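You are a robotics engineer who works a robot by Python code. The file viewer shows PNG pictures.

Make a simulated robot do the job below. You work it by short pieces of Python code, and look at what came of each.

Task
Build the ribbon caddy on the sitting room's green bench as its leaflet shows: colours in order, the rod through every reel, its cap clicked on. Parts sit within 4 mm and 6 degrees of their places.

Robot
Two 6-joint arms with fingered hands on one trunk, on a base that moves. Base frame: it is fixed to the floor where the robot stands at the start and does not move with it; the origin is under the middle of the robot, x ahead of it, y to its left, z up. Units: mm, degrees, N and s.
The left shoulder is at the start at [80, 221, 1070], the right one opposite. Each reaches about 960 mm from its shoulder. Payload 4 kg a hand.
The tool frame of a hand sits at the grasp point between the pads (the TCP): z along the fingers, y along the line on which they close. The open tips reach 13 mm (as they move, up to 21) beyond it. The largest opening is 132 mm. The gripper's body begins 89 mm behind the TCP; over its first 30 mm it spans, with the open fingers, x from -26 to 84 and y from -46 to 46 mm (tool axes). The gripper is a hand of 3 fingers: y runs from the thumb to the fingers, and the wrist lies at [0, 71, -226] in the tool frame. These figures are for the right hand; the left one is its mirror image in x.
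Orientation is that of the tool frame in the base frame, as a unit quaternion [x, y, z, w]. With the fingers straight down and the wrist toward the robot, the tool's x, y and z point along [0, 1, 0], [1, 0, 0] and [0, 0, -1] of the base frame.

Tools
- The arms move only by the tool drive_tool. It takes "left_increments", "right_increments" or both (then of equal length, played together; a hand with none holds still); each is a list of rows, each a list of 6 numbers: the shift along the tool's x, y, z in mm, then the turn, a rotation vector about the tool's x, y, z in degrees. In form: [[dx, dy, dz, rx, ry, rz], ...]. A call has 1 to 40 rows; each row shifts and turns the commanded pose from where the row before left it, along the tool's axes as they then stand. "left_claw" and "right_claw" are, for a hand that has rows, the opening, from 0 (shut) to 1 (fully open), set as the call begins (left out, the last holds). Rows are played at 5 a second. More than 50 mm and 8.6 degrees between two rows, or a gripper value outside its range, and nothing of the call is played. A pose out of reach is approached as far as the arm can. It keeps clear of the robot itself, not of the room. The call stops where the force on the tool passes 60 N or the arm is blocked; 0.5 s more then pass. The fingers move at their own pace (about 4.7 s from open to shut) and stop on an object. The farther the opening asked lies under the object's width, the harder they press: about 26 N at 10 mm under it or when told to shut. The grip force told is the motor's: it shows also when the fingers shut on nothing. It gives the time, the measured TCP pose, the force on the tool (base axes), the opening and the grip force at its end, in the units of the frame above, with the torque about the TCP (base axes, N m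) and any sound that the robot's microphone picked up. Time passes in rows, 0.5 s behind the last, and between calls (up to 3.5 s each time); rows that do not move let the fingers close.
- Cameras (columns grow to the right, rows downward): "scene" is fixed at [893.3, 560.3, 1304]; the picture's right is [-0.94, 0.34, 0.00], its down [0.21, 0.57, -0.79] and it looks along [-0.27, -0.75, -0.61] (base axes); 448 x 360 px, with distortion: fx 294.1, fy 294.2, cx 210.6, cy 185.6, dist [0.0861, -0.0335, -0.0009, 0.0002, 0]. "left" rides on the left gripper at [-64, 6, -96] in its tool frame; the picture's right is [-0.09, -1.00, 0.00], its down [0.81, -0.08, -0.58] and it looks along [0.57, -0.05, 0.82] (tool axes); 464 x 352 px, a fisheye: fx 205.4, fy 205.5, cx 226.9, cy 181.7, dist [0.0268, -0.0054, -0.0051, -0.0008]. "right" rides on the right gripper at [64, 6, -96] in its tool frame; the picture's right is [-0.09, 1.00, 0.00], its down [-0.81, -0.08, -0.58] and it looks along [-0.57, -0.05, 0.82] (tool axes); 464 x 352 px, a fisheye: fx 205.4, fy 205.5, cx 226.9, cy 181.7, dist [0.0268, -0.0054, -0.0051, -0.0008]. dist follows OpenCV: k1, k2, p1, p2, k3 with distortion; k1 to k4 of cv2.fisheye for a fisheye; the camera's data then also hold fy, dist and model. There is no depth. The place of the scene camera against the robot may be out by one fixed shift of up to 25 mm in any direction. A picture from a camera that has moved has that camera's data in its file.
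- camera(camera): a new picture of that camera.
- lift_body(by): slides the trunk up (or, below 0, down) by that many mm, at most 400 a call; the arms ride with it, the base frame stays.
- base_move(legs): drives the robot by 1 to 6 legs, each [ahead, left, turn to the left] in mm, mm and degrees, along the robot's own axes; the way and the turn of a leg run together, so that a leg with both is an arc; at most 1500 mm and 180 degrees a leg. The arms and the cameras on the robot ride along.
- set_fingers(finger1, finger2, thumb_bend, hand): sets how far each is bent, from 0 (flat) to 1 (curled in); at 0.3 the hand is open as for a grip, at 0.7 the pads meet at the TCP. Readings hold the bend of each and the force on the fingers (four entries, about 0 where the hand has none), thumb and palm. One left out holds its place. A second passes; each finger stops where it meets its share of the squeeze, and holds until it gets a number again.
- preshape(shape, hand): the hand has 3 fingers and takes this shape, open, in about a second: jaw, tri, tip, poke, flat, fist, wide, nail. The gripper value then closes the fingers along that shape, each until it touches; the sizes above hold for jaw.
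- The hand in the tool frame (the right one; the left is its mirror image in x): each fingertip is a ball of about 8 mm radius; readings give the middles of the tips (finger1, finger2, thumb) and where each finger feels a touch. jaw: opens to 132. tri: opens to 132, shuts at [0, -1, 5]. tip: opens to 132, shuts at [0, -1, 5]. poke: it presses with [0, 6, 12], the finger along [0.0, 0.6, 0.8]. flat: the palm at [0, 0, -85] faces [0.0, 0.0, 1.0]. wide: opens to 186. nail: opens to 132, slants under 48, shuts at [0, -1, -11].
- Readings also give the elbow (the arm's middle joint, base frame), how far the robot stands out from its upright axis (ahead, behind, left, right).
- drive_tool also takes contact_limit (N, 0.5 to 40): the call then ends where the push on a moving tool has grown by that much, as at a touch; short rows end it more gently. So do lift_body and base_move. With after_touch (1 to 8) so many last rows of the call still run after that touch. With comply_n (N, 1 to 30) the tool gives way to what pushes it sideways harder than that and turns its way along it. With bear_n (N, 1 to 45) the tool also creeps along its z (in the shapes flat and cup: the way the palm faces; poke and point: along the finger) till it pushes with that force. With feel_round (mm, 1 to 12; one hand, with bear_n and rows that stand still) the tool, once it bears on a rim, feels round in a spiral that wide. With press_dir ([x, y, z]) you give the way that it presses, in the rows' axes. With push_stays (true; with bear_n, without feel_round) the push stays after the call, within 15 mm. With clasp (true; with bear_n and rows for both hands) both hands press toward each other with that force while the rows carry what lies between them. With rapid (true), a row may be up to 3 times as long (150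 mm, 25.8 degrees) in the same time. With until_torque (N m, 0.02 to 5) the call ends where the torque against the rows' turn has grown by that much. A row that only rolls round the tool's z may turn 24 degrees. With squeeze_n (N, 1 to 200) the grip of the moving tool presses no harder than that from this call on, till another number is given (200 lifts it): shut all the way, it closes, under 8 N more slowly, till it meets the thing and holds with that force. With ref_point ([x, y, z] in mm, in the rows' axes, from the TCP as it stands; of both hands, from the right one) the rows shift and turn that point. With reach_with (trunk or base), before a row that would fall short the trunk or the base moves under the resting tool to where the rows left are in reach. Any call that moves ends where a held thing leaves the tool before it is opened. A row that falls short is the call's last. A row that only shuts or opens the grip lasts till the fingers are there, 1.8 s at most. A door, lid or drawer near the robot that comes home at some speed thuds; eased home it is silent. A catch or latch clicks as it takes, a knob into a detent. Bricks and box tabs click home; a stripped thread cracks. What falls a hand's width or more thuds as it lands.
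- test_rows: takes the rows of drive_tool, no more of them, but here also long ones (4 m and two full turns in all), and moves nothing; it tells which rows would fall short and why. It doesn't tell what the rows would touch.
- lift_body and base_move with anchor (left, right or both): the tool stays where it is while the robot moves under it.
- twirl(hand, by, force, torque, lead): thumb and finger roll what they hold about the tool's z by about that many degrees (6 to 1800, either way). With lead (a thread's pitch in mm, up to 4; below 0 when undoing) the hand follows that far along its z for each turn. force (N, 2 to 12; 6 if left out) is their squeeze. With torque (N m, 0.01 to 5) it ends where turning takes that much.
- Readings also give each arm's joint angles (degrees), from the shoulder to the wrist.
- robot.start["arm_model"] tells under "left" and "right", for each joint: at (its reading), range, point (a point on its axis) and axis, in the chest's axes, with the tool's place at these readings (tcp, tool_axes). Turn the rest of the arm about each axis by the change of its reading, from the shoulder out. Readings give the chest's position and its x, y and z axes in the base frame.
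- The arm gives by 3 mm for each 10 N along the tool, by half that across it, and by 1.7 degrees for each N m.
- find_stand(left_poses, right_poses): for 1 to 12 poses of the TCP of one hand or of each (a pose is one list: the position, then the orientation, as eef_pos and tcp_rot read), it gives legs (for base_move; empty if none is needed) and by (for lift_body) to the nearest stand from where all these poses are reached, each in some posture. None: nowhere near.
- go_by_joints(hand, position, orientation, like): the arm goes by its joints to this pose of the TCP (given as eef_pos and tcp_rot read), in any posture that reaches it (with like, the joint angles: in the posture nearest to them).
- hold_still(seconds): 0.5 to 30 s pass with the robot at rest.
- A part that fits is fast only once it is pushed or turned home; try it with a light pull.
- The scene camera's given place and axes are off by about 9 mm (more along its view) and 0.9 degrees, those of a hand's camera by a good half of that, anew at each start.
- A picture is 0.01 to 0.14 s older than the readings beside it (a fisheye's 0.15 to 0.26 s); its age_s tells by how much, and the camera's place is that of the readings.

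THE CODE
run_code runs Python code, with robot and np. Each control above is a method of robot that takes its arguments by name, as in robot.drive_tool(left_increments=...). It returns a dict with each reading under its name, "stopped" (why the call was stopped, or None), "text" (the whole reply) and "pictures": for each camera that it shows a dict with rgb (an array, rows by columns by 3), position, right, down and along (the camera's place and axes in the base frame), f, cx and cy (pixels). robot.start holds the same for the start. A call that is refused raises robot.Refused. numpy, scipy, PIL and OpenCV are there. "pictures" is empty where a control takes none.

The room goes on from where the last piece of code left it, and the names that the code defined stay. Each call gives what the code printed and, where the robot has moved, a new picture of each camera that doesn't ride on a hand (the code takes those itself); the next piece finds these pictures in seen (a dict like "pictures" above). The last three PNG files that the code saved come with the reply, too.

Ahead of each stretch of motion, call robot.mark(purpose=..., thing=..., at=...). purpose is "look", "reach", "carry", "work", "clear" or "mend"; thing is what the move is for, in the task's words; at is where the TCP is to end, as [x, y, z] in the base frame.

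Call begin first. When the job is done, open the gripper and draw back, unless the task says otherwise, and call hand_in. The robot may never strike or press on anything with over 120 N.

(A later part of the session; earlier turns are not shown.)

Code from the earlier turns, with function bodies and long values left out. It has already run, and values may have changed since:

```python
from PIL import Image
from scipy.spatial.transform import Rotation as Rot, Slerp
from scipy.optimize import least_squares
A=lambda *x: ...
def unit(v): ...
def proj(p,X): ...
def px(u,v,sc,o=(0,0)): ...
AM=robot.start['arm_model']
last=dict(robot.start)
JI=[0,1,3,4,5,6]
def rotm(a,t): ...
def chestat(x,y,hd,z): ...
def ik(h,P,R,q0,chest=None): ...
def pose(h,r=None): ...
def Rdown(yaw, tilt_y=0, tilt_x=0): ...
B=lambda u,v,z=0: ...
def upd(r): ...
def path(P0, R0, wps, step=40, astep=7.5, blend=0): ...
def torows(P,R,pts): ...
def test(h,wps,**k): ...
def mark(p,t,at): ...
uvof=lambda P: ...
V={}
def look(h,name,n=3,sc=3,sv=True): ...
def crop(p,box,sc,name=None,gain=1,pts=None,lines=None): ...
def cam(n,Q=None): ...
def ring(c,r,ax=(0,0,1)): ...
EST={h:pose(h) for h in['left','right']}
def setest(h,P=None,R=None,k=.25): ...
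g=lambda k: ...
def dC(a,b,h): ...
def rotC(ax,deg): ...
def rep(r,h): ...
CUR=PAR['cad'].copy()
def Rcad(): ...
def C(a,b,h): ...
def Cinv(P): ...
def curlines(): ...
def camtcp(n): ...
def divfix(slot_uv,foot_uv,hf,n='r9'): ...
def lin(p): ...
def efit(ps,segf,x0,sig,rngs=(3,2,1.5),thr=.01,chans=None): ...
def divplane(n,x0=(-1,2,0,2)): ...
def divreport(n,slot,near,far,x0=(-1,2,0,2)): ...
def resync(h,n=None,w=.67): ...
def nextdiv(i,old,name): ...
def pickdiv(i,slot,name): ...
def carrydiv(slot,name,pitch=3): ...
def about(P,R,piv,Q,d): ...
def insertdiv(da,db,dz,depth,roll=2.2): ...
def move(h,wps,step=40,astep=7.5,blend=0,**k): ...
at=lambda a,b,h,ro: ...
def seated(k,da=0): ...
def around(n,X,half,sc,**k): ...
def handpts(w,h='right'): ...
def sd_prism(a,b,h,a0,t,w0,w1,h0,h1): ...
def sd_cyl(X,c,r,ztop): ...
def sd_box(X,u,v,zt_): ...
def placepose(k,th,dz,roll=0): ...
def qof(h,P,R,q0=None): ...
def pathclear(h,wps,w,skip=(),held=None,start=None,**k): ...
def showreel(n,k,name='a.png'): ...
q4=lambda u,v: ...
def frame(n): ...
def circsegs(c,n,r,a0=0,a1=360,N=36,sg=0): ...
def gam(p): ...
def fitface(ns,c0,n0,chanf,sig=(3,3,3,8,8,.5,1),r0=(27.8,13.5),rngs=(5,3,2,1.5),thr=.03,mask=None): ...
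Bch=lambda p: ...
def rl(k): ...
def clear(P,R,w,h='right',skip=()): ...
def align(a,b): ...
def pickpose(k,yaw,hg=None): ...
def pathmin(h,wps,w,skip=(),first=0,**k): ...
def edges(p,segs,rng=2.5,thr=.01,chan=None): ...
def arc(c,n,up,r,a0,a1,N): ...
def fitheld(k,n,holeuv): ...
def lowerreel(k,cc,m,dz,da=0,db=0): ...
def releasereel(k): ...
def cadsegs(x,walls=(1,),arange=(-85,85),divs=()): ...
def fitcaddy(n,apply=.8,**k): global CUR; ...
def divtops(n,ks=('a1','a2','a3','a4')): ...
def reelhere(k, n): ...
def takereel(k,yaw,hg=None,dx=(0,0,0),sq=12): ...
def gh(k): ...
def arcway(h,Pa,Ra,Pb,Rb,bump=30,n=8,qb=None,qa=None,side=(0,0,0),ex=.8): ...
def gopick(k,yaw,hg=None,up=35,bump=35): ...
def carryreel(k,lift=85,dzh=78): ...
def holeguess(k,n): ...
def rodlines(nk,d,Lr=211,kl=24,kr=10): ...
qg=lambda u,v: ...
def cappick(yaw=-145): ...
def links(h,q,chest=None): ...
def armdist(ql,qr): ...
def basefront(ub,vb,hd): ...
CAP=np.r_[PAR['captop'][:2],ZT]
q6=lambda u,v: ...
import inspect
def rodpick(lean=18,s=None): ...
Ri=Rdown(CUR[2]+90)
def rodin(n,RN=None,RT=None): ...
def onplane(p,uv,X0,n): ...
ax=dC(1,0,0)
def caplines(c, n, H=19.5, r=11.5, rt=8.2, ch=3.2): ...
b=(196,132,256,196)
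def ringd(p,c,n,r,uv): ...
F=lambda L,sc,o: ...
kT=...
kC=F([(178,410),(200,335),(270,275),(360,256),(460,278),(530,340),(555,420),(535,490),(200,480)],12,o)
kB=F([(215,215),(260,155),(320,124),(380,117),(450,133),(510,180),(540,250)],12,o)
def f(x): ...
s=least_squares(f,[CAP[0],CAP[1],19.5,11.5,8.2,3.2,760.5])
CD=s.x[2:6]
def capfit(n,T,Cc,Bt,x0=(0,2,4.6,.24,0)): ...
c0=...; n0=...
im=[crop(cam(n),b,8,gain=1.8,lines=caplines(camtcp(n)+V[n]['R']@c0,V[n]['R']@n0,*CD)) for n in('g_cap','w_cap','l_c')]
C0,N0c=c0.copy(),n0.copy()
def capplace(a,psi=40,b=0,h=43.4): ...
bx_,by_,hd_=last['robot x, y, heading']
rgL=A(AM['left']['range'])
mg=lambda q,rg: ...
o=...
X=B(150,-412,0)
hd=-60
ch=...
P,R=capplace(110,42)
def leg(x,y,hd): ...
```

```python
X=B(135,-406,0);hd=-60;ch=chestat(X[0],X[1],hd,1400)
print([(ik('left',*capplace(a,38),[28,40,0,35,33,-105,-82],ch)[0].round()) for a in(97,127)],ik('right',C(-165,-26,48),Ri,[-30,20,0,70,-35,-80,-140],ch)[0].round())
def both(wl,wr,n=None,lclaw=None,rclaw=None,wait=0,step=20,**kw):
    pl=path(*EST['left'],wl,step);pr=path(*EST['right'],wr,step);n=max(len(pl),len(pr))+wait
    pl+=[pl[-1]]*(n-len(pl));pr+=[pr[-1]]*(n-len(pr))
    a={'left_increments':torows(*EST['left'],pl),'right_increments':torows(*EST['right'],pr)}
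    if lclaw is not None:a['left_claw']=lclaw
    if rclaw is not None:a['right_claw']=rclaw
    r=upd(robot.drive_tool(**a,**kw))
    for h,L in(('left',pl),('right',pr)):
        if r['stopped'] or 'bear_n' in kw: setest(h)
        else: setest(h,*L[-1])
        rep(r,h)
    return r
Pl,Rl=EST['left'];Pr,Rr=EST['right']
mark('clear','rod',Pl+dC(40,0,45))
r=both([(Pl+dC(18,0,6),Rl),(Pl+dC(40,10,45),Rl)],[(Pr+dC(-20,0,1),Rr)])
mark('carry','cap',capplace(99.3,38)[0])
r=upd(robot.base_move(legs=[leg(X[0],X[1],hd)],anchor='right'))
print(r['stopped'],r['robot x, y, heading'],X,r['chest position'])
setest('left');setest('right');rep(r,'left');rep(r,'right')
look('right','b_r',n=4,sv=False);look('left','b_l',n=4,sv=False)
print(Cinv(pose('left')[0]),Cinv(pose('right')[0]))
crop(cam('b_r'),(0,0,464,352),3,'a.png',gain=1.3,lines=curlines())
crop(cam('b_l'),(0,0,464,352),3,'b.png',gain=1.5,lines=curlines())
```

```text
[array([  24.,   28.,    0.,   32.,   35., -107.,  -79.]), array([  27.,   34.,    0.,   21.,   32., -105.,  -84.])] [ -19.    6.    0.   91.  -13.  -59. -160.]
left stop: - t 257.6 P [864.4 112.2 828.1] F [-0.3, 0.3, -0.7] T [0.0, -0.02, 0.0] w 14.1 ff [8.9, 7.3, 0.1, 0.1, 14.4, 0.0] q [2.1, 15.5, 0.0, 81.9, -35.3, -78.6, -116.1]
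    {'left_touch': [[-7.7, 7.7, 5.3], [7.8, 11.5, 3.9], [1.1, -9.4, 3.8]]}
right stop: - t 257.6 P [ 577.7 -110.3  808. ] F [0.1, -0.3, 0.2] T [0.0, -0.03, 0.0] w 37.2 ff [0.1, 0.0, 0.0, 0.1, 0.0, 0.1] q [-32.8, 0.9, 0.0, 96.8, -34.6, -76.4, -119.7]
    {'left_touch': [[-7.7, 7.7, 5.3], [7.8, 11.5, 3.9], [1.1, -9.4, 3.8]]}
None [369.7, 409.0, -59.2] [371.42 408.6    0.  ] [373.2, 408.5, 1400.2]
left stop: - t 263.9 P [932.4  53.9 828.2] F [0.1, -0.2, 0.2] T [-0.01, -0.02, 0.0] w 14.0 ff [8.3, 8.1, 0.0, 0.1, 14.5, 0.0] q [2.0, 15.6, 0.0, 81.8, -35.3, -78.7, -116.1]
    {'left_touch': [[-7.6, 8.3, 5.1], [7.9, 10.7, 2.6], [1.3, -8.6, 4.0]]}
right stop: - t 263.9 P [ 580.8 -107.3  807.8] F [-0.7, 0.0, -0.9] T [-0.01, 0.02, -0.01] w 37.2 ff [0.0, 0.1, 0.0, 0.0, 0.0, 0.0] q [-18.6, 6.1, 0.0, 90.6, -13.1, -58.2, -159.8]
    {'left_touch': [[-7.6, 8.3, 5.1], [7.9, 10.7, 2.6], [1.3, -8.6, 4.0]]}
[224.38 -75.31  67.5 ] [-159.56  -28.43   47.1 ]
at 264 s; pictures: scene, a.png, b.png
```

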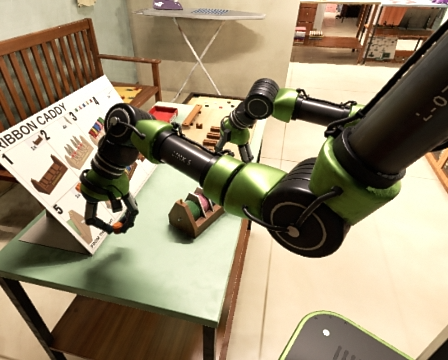

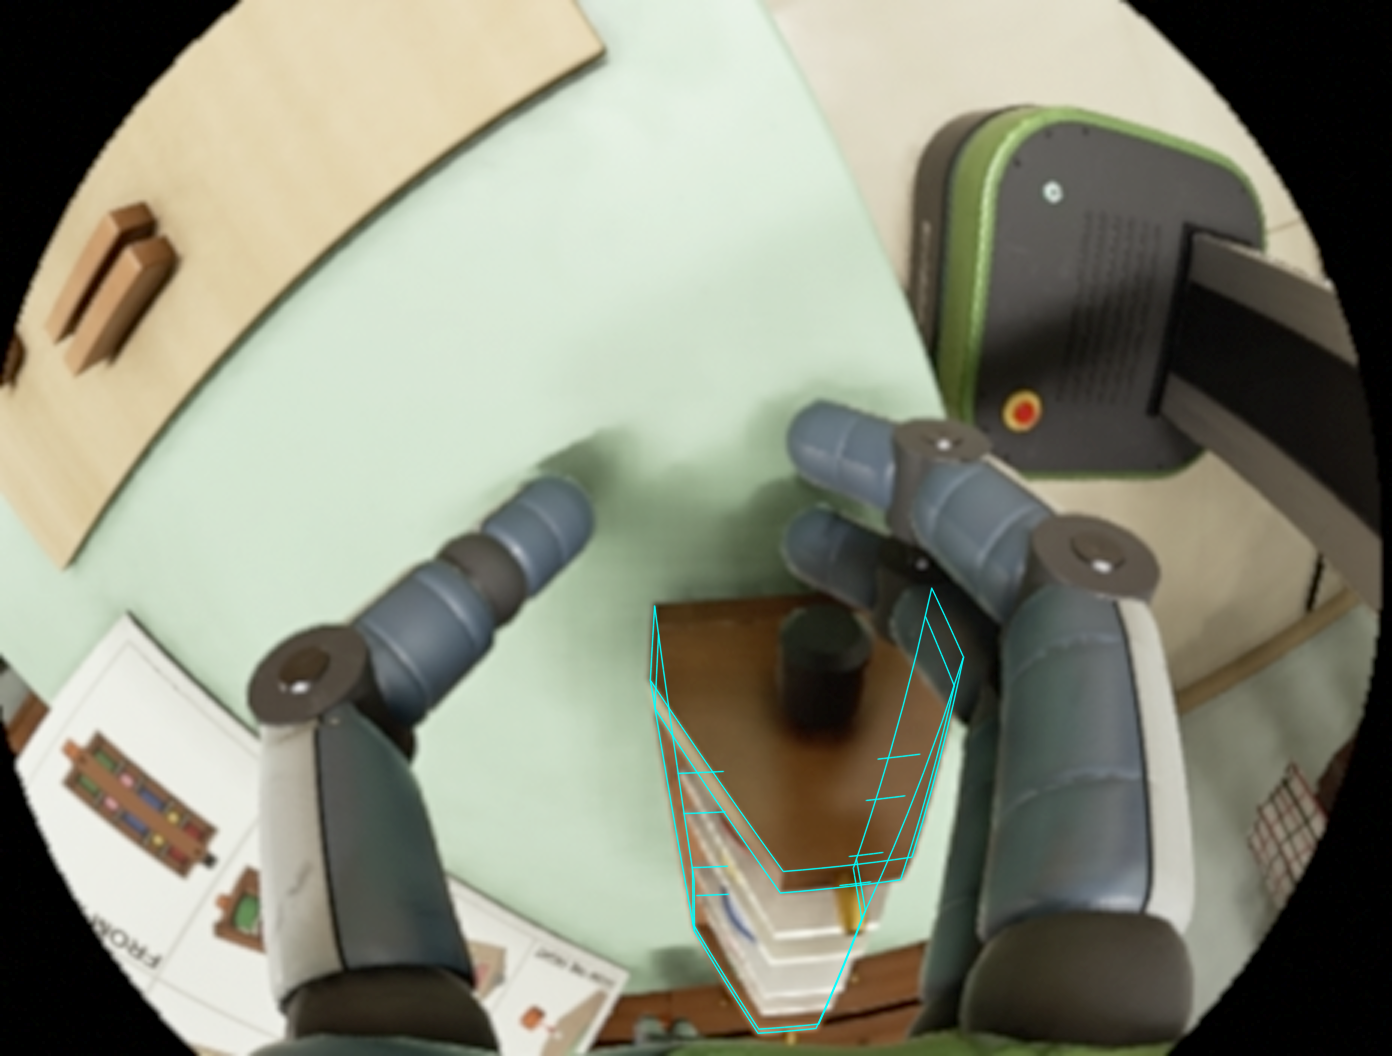

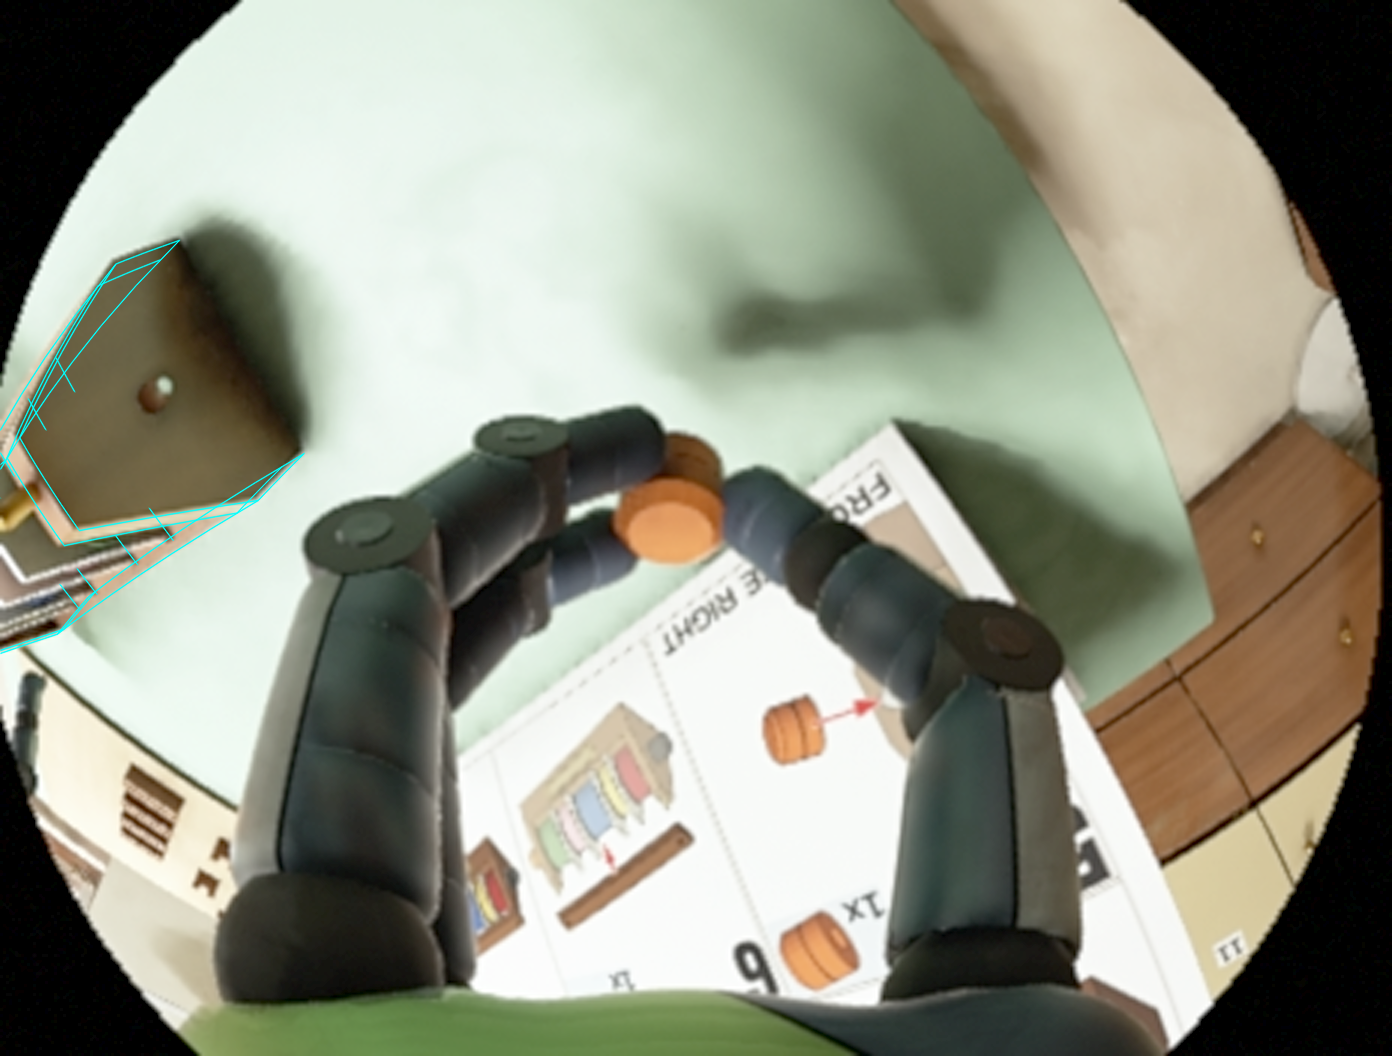

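```python
p=cam('b_l');b=(32,112,72,152)
im=[crop(p,b,16,gain=2),crop(p,b,16,gain=2,lines=[ring(C(99.3,0,43.8),4.5,ax),ring(C(110,0,43.3),2.5,ax)])]
b2=(248,192,304,256);q=cam('b_r')
im2=[crop(q,b2,10,gain=2.2,lines=[ring(C(-99.3,0,43.3),11,ax),ring(C(-121.8,0,43.3),8.2,ax)])]
Image.fromarray(np.hstack(im+im2)).save('a.png')
Pb,Rb=capplace(127,38,0,46)
wps=arcway('left',*EST['left'],Pb,Rb,bump=15,n=8,qb=[27,34,0,21,32,-105,-84])
for p_,r_ in wps: print(Cinv(p_).round(),ik('left',p_,r_,[20,25,0,50,0,-95,-100])[0].round(),Cinv(p_+r_@A(0,71,-226)).round(),clear(p_,r_,14,'left',('rod',))[:2])
test('left',wps)
```

```text
[214. -65.  73.] [   5.   14.    0.   86.  -27.  -82. -112.] [187. -29. 306.] [(59.9, 'table', 48), (73.0, 'leaflet', 61)]
[204. -56.  75.] [   8.   13.    0.   88.  -18.  -85. -108.] [212. -19. 309.] [(59.5, 'table', 48), (77.4, 'wall1', 11)]
[194. -46.  74.] [  12.   12.    0.   88.  -10.  -88. -104.] [238. -11. 304.] [(56.5, 'table', 48), (68.2, 'wall1', 6)]
[184. -36.  71.] [  15.   12.    0.   86.   -1.  -91. -100.] [263.  -6. 292.] [(51.6, 'table', 48), (59.8, 'wall1', 6)]
[174. -26.  66.] [  18.   45.    0.   20.    7. -103.  -95.] [ 325. -121.  222.] [(21.5, 'leaflet', 187), (47.5, 'table', 48)]
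[164. -16.  60.] [  21.   43.    0.   17.   16. -103.  -91.] [346. -91. 192.] [(23.3, 'leaflet', 187), (38.6, 'table', 61)]
[154.  -6.  53.] [  23.   42.    0.   13.   24. -102.  -88.] [360. -56. 159.] [(27.3, 'table', 61), (30.2, 'leaflet', 187)]
[144.   4.  45.] [  26.   35.    0.   20.   33. -105.  -84.] [365. -19. 127.] [(15.1, 'table', 71), (29.5, 'wall1', 0)]
18 rows: every row is in reach
left fingertips at the last pose, as now bent (base frame): [[817.0, 74.0, 822.0], [832.0, 62.0, 806.0], [813.0, 87.0, 797.0]]
at 264 s; pictures: scene, a.png
```

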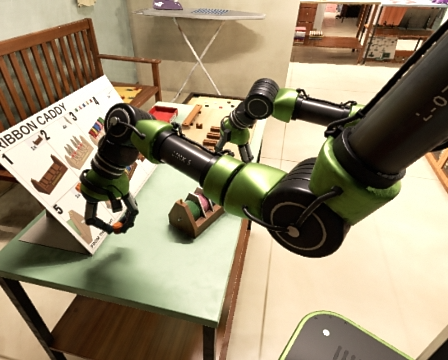

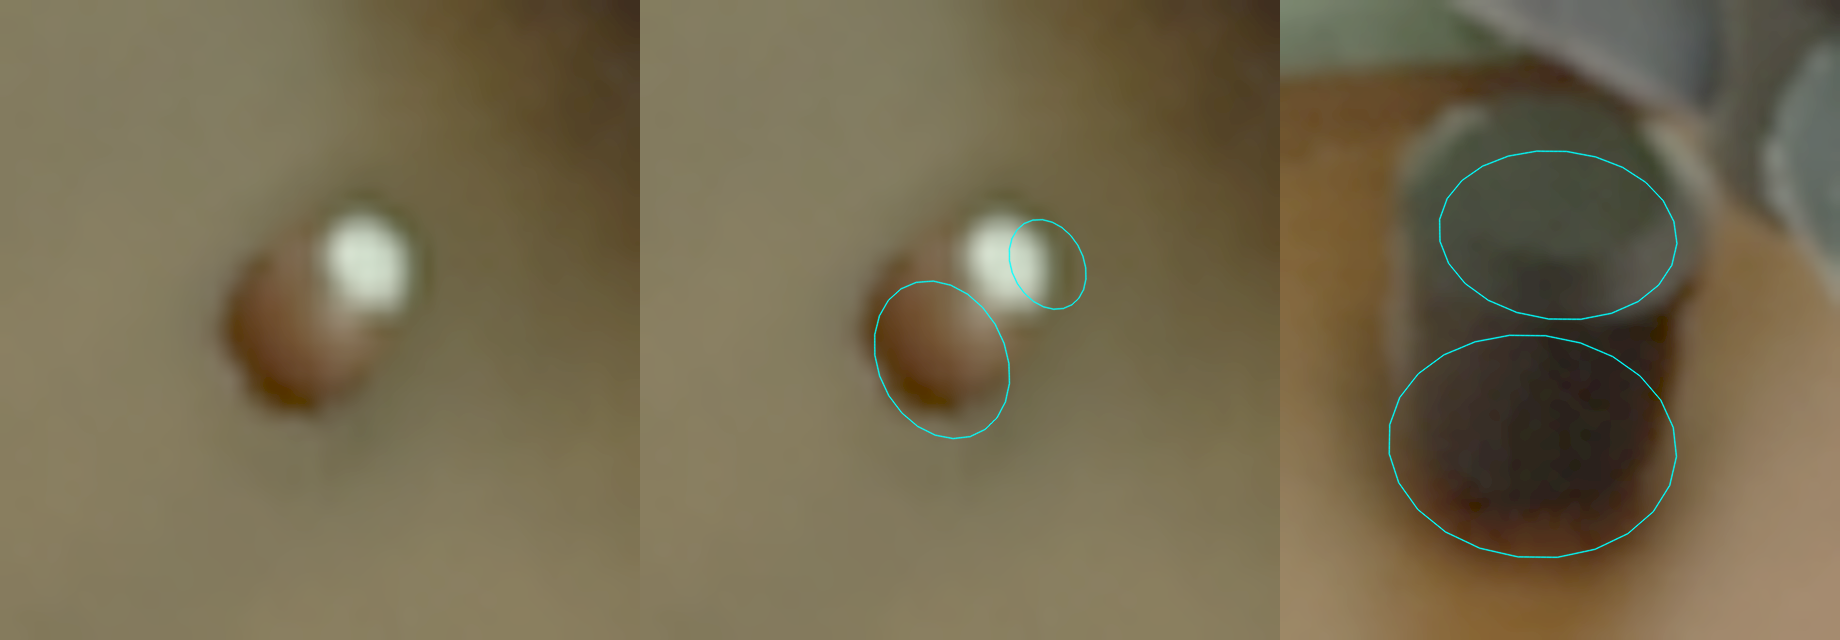

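```python
Pa,Ra=EST['left'];sl=Slerp([0,1],Rot.from_matrix([Ra,Rb]))
def mk(e=.8,bump=14,side=10):
    return [(Pa+(Pb-Pa)*t**e+dC(0,side,bump)*np.sin(np.pi*t),sl(t).as_matrix()) for t in np.linspace(0,1,11)[1:]]
wps=mk();q=last['left_joint angles']
for p_,r_ in wps:
    q,e=ik('left',p_,r_,q);print(Cinv(p_).round(),q.round(),round(e),Cinv(p_+r_@A(0,71,-226)).round(),clear(p_,r_,14,'left',('rod',))[:2])
t=test('left',wps)
```

```text
[212. -60.  68.] [   4.   18.    0.   80.  -29.  -87. -114.] 0 [176. -54. 302.] [(54.9, 'table', 48), (72.7, 'leaflet', 61)]
[202. -48.  70.] [   6.   20.    0.   78.  -23.  -94. -111.] 0 [197. -65. 306.] [(54.3, 'table', 48), (73.5, 'wall1', 10)]
[194. -37.  70.] [   8.   22.    0.   74.  -17. -100. -107.] 0 [221. -73. 303.] [(53.4, 'table', 48), (66.2, 'wall1', 6)]
[186. -28.  70.] [  11.   23.    0.   70.  -10. -104. -103.] 0 [247. -78. 293.] [(51.8, 'table', 48), (60.1, 'wall1', 6)]
[178. -20.  69.] [  14.   25.    0.   65.   -3. -108.  -99.] 0 [273. -80. 278.] [(49.5, 'table', 48), (55.7, 'wall1', 4)]
[171. -13.  66.] [  17.   26.    0.   60.    4. -110.  -95.] 0 [298. -76. 256.] [(46.4, 'table', 48), (50.0, 'wall1', 0)]
[164.  -8.  62.] [  19.   27.    0.   53.   12. -111.  -91.] 0 [321. -69. 228.] [(42.4, 'table', 48), (43.8, 'wall1', 0)]
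[157.  -3.  57.] [  22.   28.    0.   45.   19. -110.  -87.] 0 [341. -57. 197.] [(34.0, 'table', 61), (38.4, 'wall1', 0)]
[150.   1.  51.] [  24.   30.    0.   36.   26. -109.  -84.] 0 [355. -40. 163.] [(24.5, 'table', 61), (33.7, 'wall1', 0)]
[144.   4.  45.] [  26.   35.    0.   20.   33. -105.  -84.] 0 [365. -19. 127.] [(15.1, 'table', 71), (29.5, 'wall1', 0)]
15 rows: every row is in reach
left fingertips at the last pose, as now bent (base frame): [[817.0, 74.0, 822.0], [832.0, 62.0, 806.0], [813.0, 87.0, 797.0]]
at 264 s; pictures: scene
```

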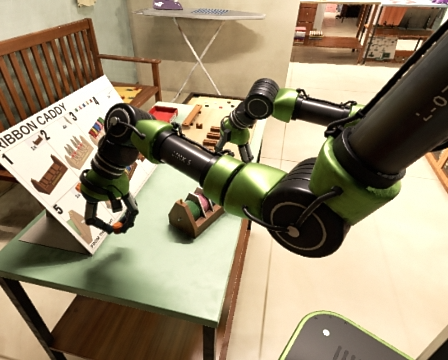

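```python
resync('right','b_r',.8);resync('left','b_l',.8)
Pa,Ra=EST['left'];Pb,Rb=capplace(125,38,0,46);sl=Slerp([0,1],Rot.from_matrix([Ra,Rb]));wps=mk()
pl=path(Pa,Ra,wps,30,6.5);n=len(pl)
Pr,Rr=EST['right'];pr=path(Pr,Rr,[(C(-142.5,-26.8,48),Ri)],step=np.linalg.norm(C(-142.5,-26.8,48)-Pr)/n*1.001)
pl+=[pl[-1]]*2;pr+=[pr[-1]]*(len(pl)-len(pr))
r=upd(robot.drive_tool(left_increments=torows(Pa,Ra,pl),right_increments=torows(Pr,Rr,pr)))
if r['stopped']: setest('left');setest('right')
else: setest('left',*pl[-1]);setest('right',*pr[-1])
rep(r,'left');rep(r,'right');print(r['chest position'])
look('right','c_r',n=4,sv=False);look('left','c_l',n=6,sv=False);resync('right','c_r');resync('left','c_l')
print(Cinv(EST['right'][0]),Cinv(EST['left'][0]+EST['left'][1]@C0))
def capin(n): return camtcp(n)+V[n]['R']@C0,V[n]['R']@N0c
crop(cam('c_l'),(0,0,464,352),3,'b.png',gain=1.7,lines=curlines()+caplines(*capin('c_l'),*CD))
around('c_r',C(-110,0,43),32,12,name='a.png',gain=2.2,lines=[ring(C(-99.3,0,43.3),11,ax),ring(C(-121.8,0,43.3),8.2,ax)])
```

```text
left stop: - t 268.1 P [820.6  78.5 806.3] F [-0.12, -0.32, -0.16] T [0.02, 0.01, 0.0] w 14.0 ff [8.3, 8.2, 0.1, 0.0, 14.5, 0.0] q [25.5, 32.2, 0.0, 25.8, 33.1, -106.7, -82.3]
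    {'left_touch': [[-8.1, 8.2, 5.3], [8.2, 11.3, 2.7], [1.0, -9.2, 4.4]]}
right stop: - t 268.1 P [596.3 -97.6 809.7] F [-0.72, -0.46, -0.13] T [0.03, -0.01, 0.01] w 37.4 ff [0.0, 0.2, 0.0, 0.0, 0.0, 0.0] q [-20.9, 7.0, 0.0, 89.9, -14.6, -59.2, -156.8]
    {'left_touch': [[-8.1, 8.2, 5.3], [8.2, 11.3, 2.7], [1.0, -9.2, 4.4]]}
[373.9, 409.3, 1400.4]
[-141.19  -27.39   48.48] [125.29   0.15  45.82]
at 268 s; pictures: scene, b.png, a.png
```

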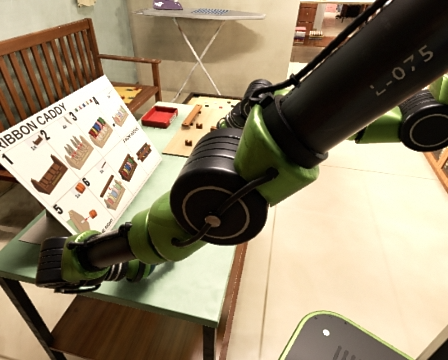

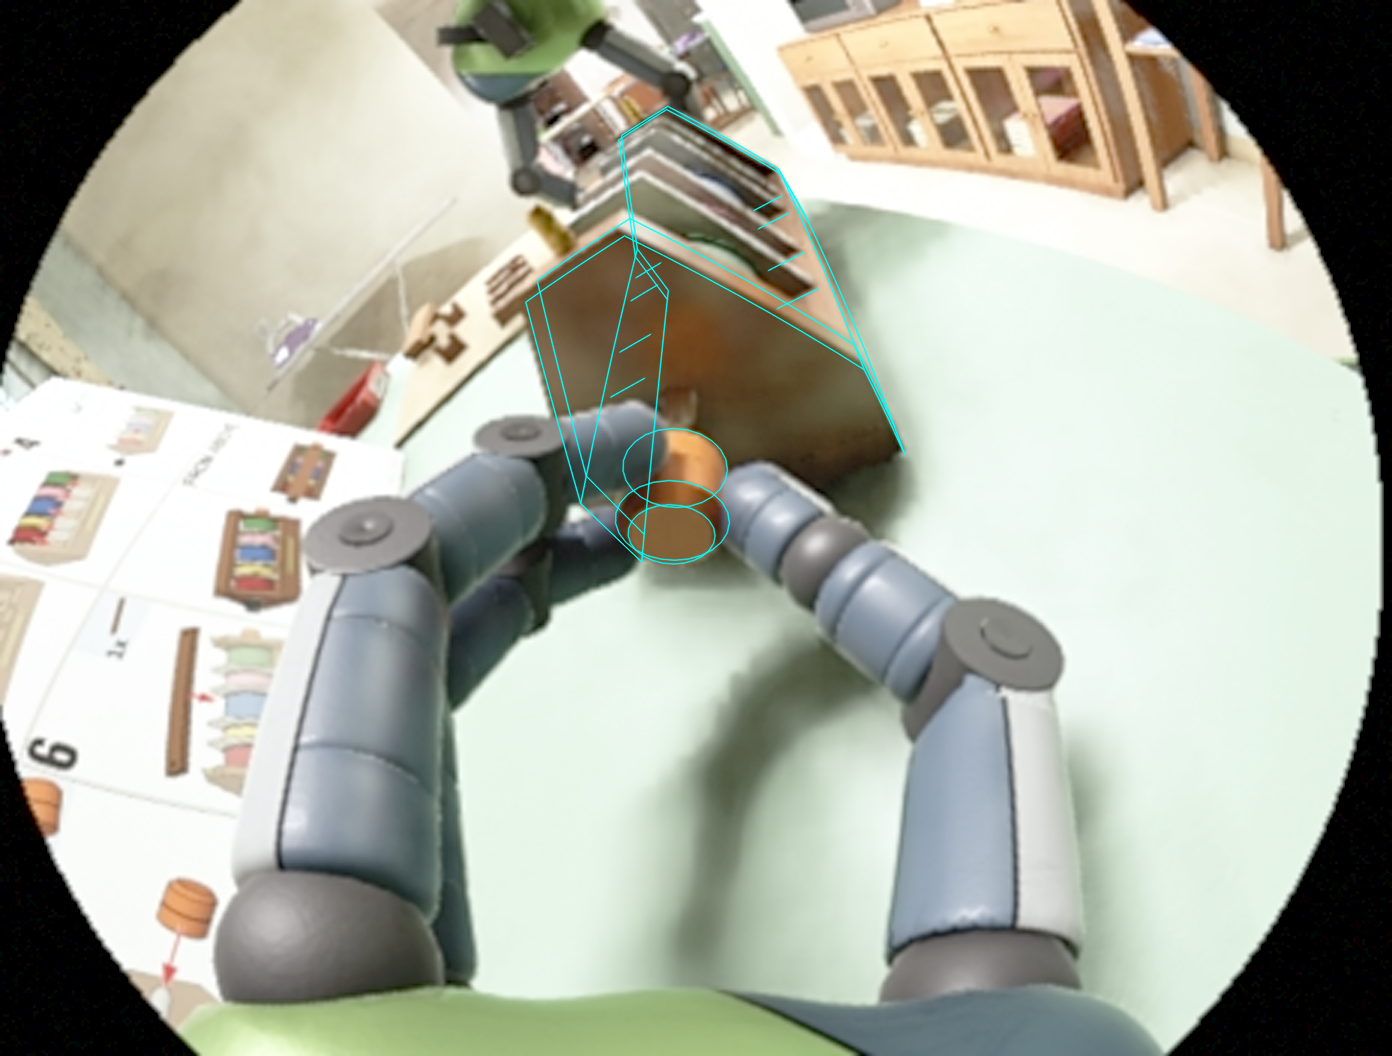

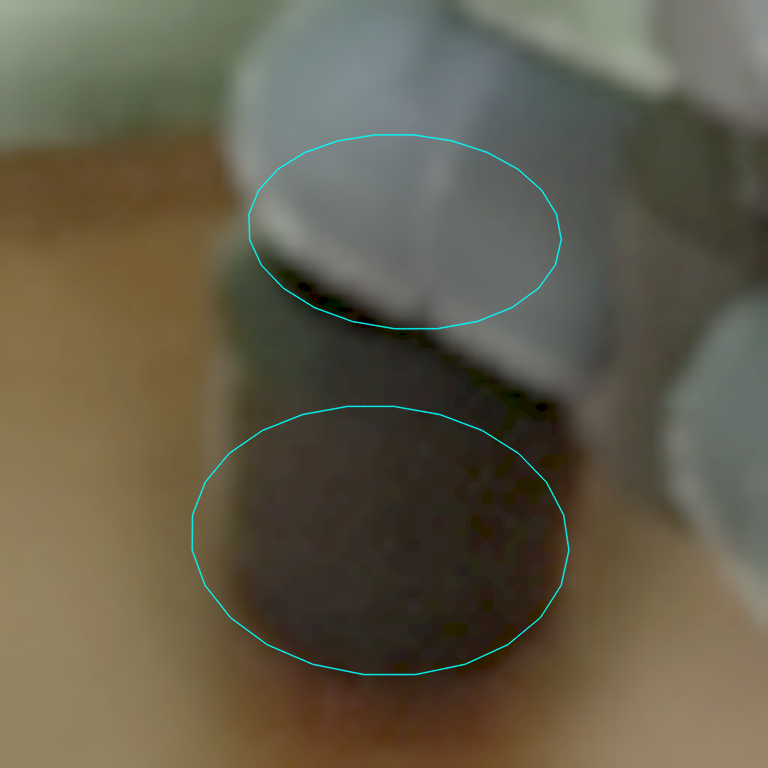

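```python
look('left','c_l',n=12,sv=False)
p=cam('c_l');b=(200,118,252,196)
c,nn=capin('c_l');print(Cinv(c),Rcad().T@nn)
L=caplines(c,nn,*CD)+[ring(C(99.3,0,43.8),4.5,ax),ring(C(111.5,0,43.3),2.5,ax),ring(C(107.5,0,43.3),4,ax)]
Image.fromarray(np.hstack([crop(p,b,14,gain=2),crop(p,b,14,gain=2,lines=L)])).save('a.png')
crop(p,(160,50,320,180),8,'b.png',gain=2,lines=curlines())
```

```text
[125.5    0.02  45.2 ] [ 1. -0.  0.]
at 268 s; pictures: a.png, b.png
```

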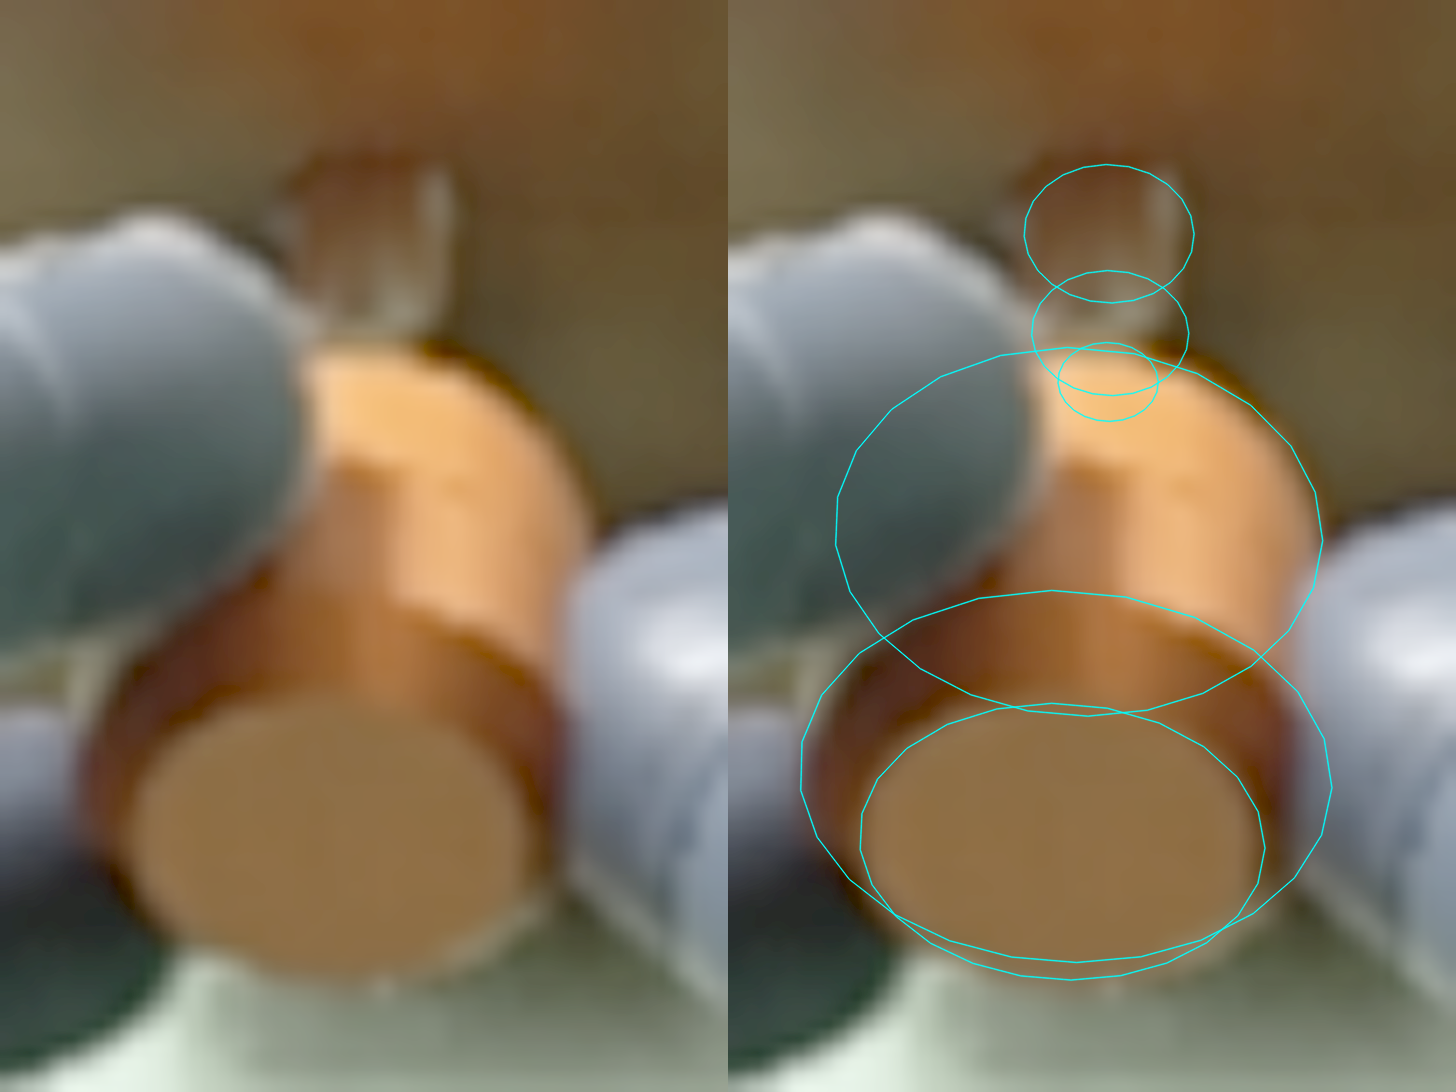

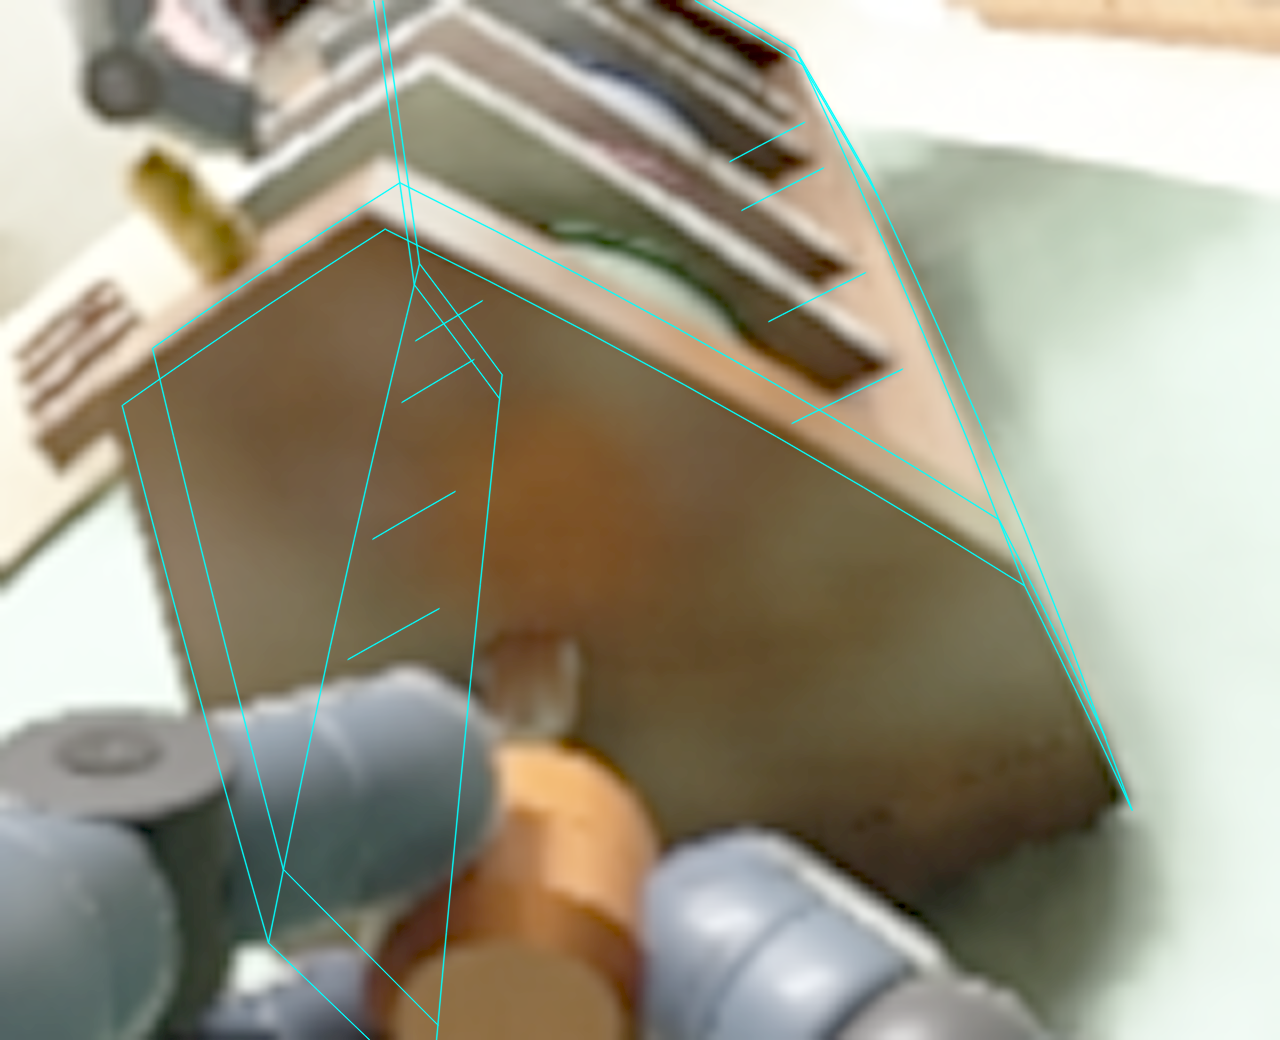

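```python
def wallsegs(x,s_=1,full=True):
    o=C(x[0],x[1],x[2]);Rm=Rcad();f=lambda a,b,h:o+Rm@A(s_*a,b,h);L=g('L');Wd=g('W');Wt=g('Wt');Hw=g('Hw');Hs=g('Hs');S=[]
    sl=lambda t,sb:f(L,sb*(Wd+(Wt-Wd)*t),Hs+(Hw-Hs)*t)
    S.append((sl(.06,1),sl(.95,1),24,Rm@A(0,-1,0),0))
    S.append((sl(.06 if full else .55,-1),sl(.88,-1),16,Rm@A(0,1,0),0))
    S.append((f(L,-10,Hw),f(L,12,Hw),14,Rm@A(0,0,-1),0))
    S.append((f(L,Wd,3),f(L,Wd,28),12,Rm@A(0,-1,0),0))
    S.append((f(L,Wd-2,0),f(L,14 if not full else -40,0),12,Rm@A(0,0,1),0))
    return S
for n,full in(('c_l',False),('b_l',True)):
    p=cam(n);x,e,E=efit([p],[lambda x:wallsegs(x,1,full)],[-.5,0,1.5],[4,4,4],(3,2,1.5),.03,[gam(p)]);print(n,x,e,len(E[0]))
    if n=='c_l': xw=x
p=cam('c_l')
crop(p,(160,50,320,180),8,'b.png',gain=2,lines=[[s[0],s[1]] for s in wallsegs(xw,1,False)]+[ring(C(99.3+xw[0],xw[1],43.8+xw[2]),4.5,ax)])
print(Cinv(p['position']))
for a in(98,99.3,100.5): print(Cinv(onplane(p,px(368,215,14,(200,118)),C(a,0,0),ax)))
```

```text
c_l [2.02 0.71 2.82] 0.17909217055128937 69
b_l [1.82 1.17 2.07] 0.18404039733678 67
[225.01  50.69 116.25]
[98.   -0.4  44.47]
[99.3   0.12 45.2 ]
[100.5    0.61  45.88]
at 268 s; pictures: b.png
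```

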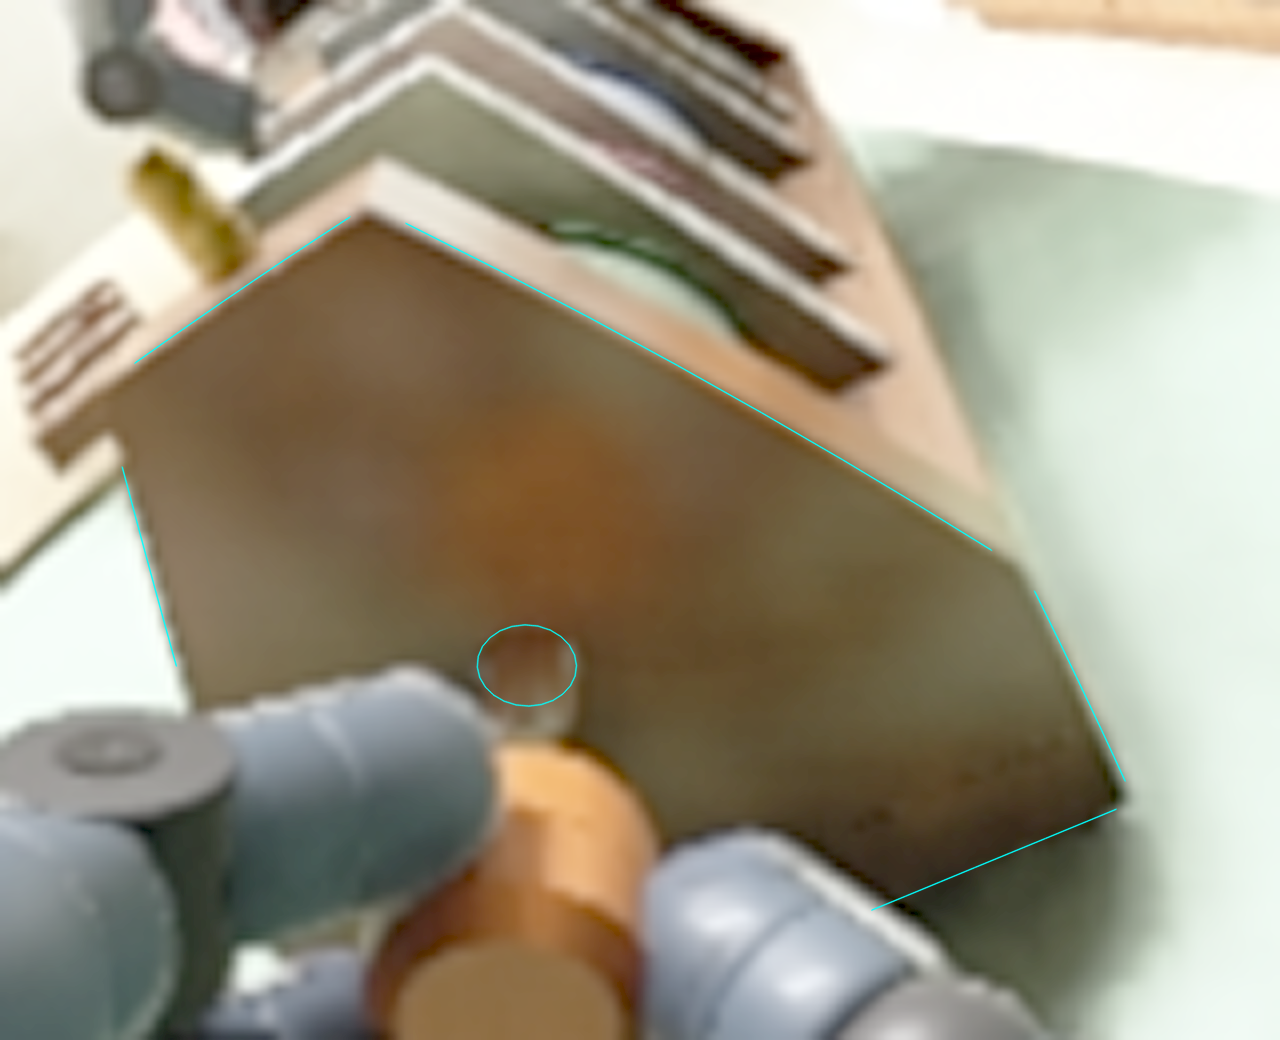

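```python
P,R=EST['left'];P1=P+dC(-4,.5,.5)
mark('work','cap',P1+dC(-21,0,0))
r=move('left',[(P1,R),(P1+dC(-19,0,0),R)],step=2.5,contact_limit=4,wait=2)
print(r['stopped']);rep(r,'right')
look('left','c_l2',n=8,sv=False);p=cam('c_l2')
c,nn=capin('c_l2');print(Cinv(c),Rcad().T@nn)
x,e,E=efit([p],[lambda x:wallsegs(x,1,False)[:4]],xw,[2,2,2],(3,2,1.5),.03,[gam(p)]);print(x,e)
crop(p,(160,50,330,200),7,'b.png',gain=2,lines=[[s[0],s[1]] for s in wallsegs(x,1,False)]+[ring(C(99.3+x[0],x[1],43.8+x[2]),4.5,ax)]+caplines(c,nn,*CD))
```

```text
left stop: - t 271.2 P [801.8  66.9 806.2] F [0.75, 0.36, 0.04] T [-0.01, 0.01, -0.03] w 14.1 ff [8.5, 8.4, 0.0, 0.0, 14.8, 0.0] q [23.1, 28.3, 0.0, 33.0, 35.3, -108.1, -78.6]
    {'left_touch': [[-8.3, 8.2, 5.1], [8.6, 11.0, 3.3], [1.1, -9.6, 3.9]], 'right_touch': [None, [-18.6, 29.4, 1.6], None]}
    off [ 0.96  0.19 -0.22] [-0.1  -0.22  0.06]
None
right stop: - t 271.2 P [596.2 -97.8 809.6] F [-0.74, -0.62, 0.05] T [-0.01, 0.01, 0.0] w 37.5 ff [0.1, 1.3, 0.0, 0.1, 0.0, 0.0] q [-20.8, 7.0, 0.0, 89.9, -14.5, -59.2, -156.9]
    {'left_touch': [[-8.3, 8.2, 5.1], [8.6, 11.0, 3.3], [1.1, -9.6, 3.9]], 'right_touch': [None, [-18.6, 29.4, 1.6], None]}
[104.51   0.74  44.62] [1. 0. 0.]
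[3.34 0.61 2.17] 0.15006415365375936
at 271 s; pictures: scene, b.png
```

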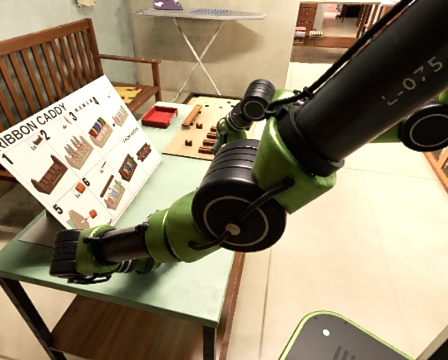

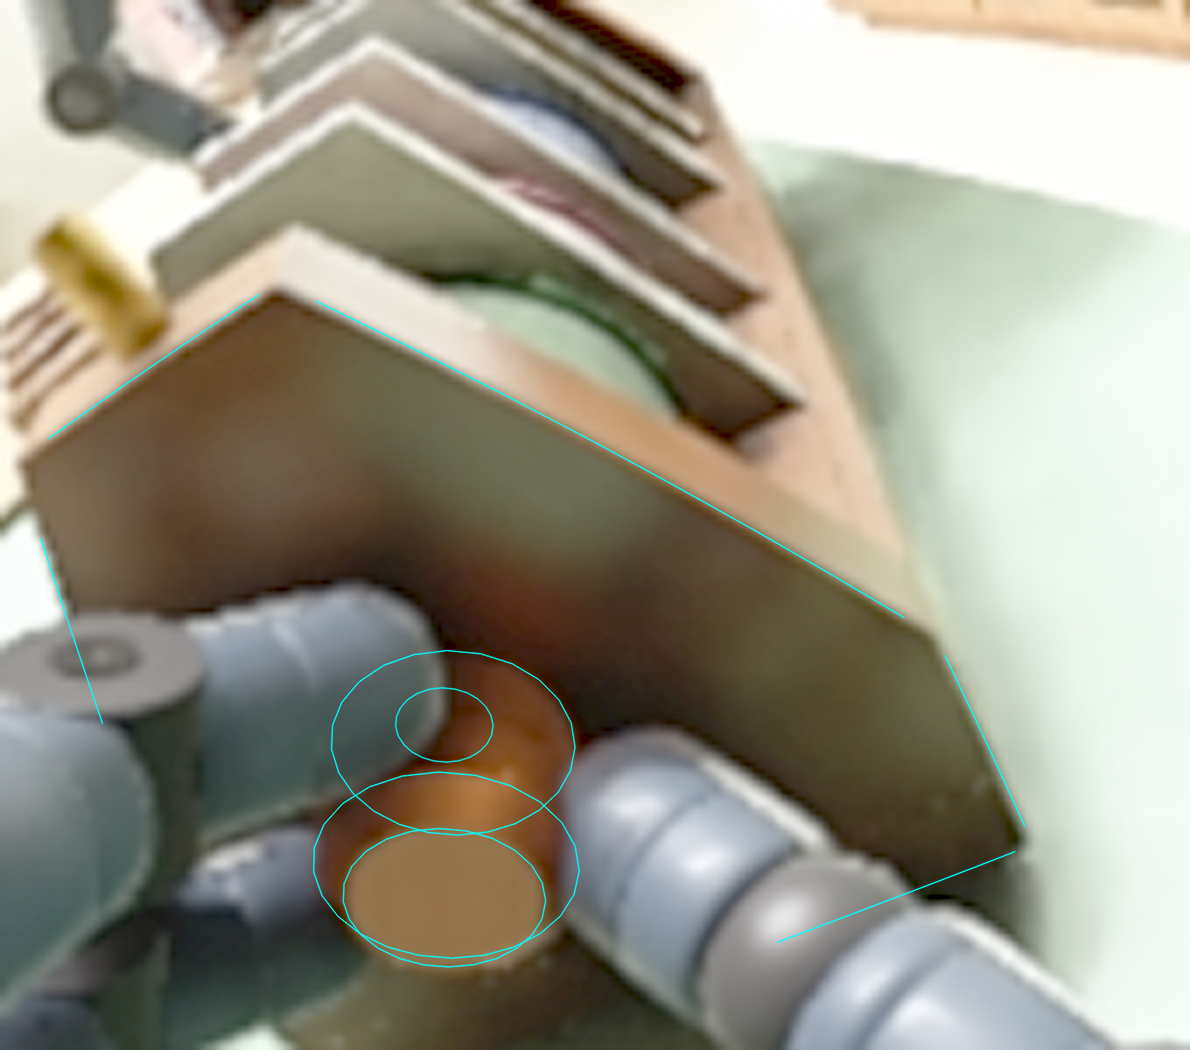

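```python
P,R=EST['left']
r=move('left',[(P+dC(-8,0,.3),R)],step=1,contact_limit=18,wait=2)
print(r['text'][:400]);rep(r,'right')
print([l for l in r['text'].split('\n') if 'sound' in l.lower() or 'click' in l.lower()])
look('left','c_l3',n=8,sv=False);p=cam('c_l3')
c,nn=capin('c_l3');print(Cinv(c),Rcad().T@nn)
x,e,E=efit([p],[lambda x:wallsegs(x,1,False)[:4]],xw,[2,2,2],(4,3,2,1.5),.03,[gam(p)]);print(x,e)
crop(p,(160,50,330,200),7,'b.png',gain=2,lines=[[s[0],s[1]] for s in wallsegs(x,1,False)]+[ring(C(99.3+x[0],x[1],43.8+x[2]),4.5,ax)]+caplines(c,nn,*CD))
```

```text
left stop: - t 273.9 P [797.1  64.9 807.9] F [8.66, 5.62, 1.07] T [-0.07, 0.1, -0.01] w 15.3 ff [16.9, 12.6, 0.1, 0.1, 23.4, 0.0] q [22.6, 27.4, 0.0, 34.7, 35.9, -108.5, -77.8]
    {'left_touch': [[-9.0, 8.0, 7.4], [7.4, 9.4, 2.2], [0.4, -8.9, 3.6]], 'right_touch': [None, [-17.3, 28.8, 2.5], None]}
    off [2.83 2.34 1.23] [-0.18 -0.06  0.09]
clock: 273.9
left_eef_pos: [797.1, 64.9, 807.9]
left_tcp_rot: [0.765, 0.01, -0.496, 0.411]
left_wrist_force: [9.2, 5.6, 2.4]
left_mean force: [8.66, 5.62, 1.07]
left_ft_torque: [-0.07, 0.1, -0.01]
left_grip_width: 15.3
left_grasp_force: 25.4
left_shape: jaw
left_bend: [0.69, 0.67, 0.65]
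left_finger forces: [16.9, 12.6, 0.1, 0.1, 23.4, 0.0]
left_fingertips: [[-11.9, 11.0, 4.5], [12.2, 15.1, 3.8], [
right stop: - t 273.9 P [595.2 -97.3 809.7] F [-5.57, -3.91, 0.61] T [0.02, 0.05, 0.16] w 36.8 ff [0.0, 6.9, 0.0, 0.0, 0.0, 0.0] q [-20.6, 6.9, 0.0, 90.0, -14.3, -59.2, -157.5]
    {'left_touch': [[-9.0, 8.0, 7.4], [7.4, 9.4, 2.2], [0.4, -8.9, 3.6]], 'right_touch': [None, [-17.3, 28.8, 2.5], None]}
[]
[99.04  1.15 45.8 ] [1. 0. 0.]
[1.15 2.07 2.08] 0.17487298563280657
at 274 s; pictures: scene, b.png
```

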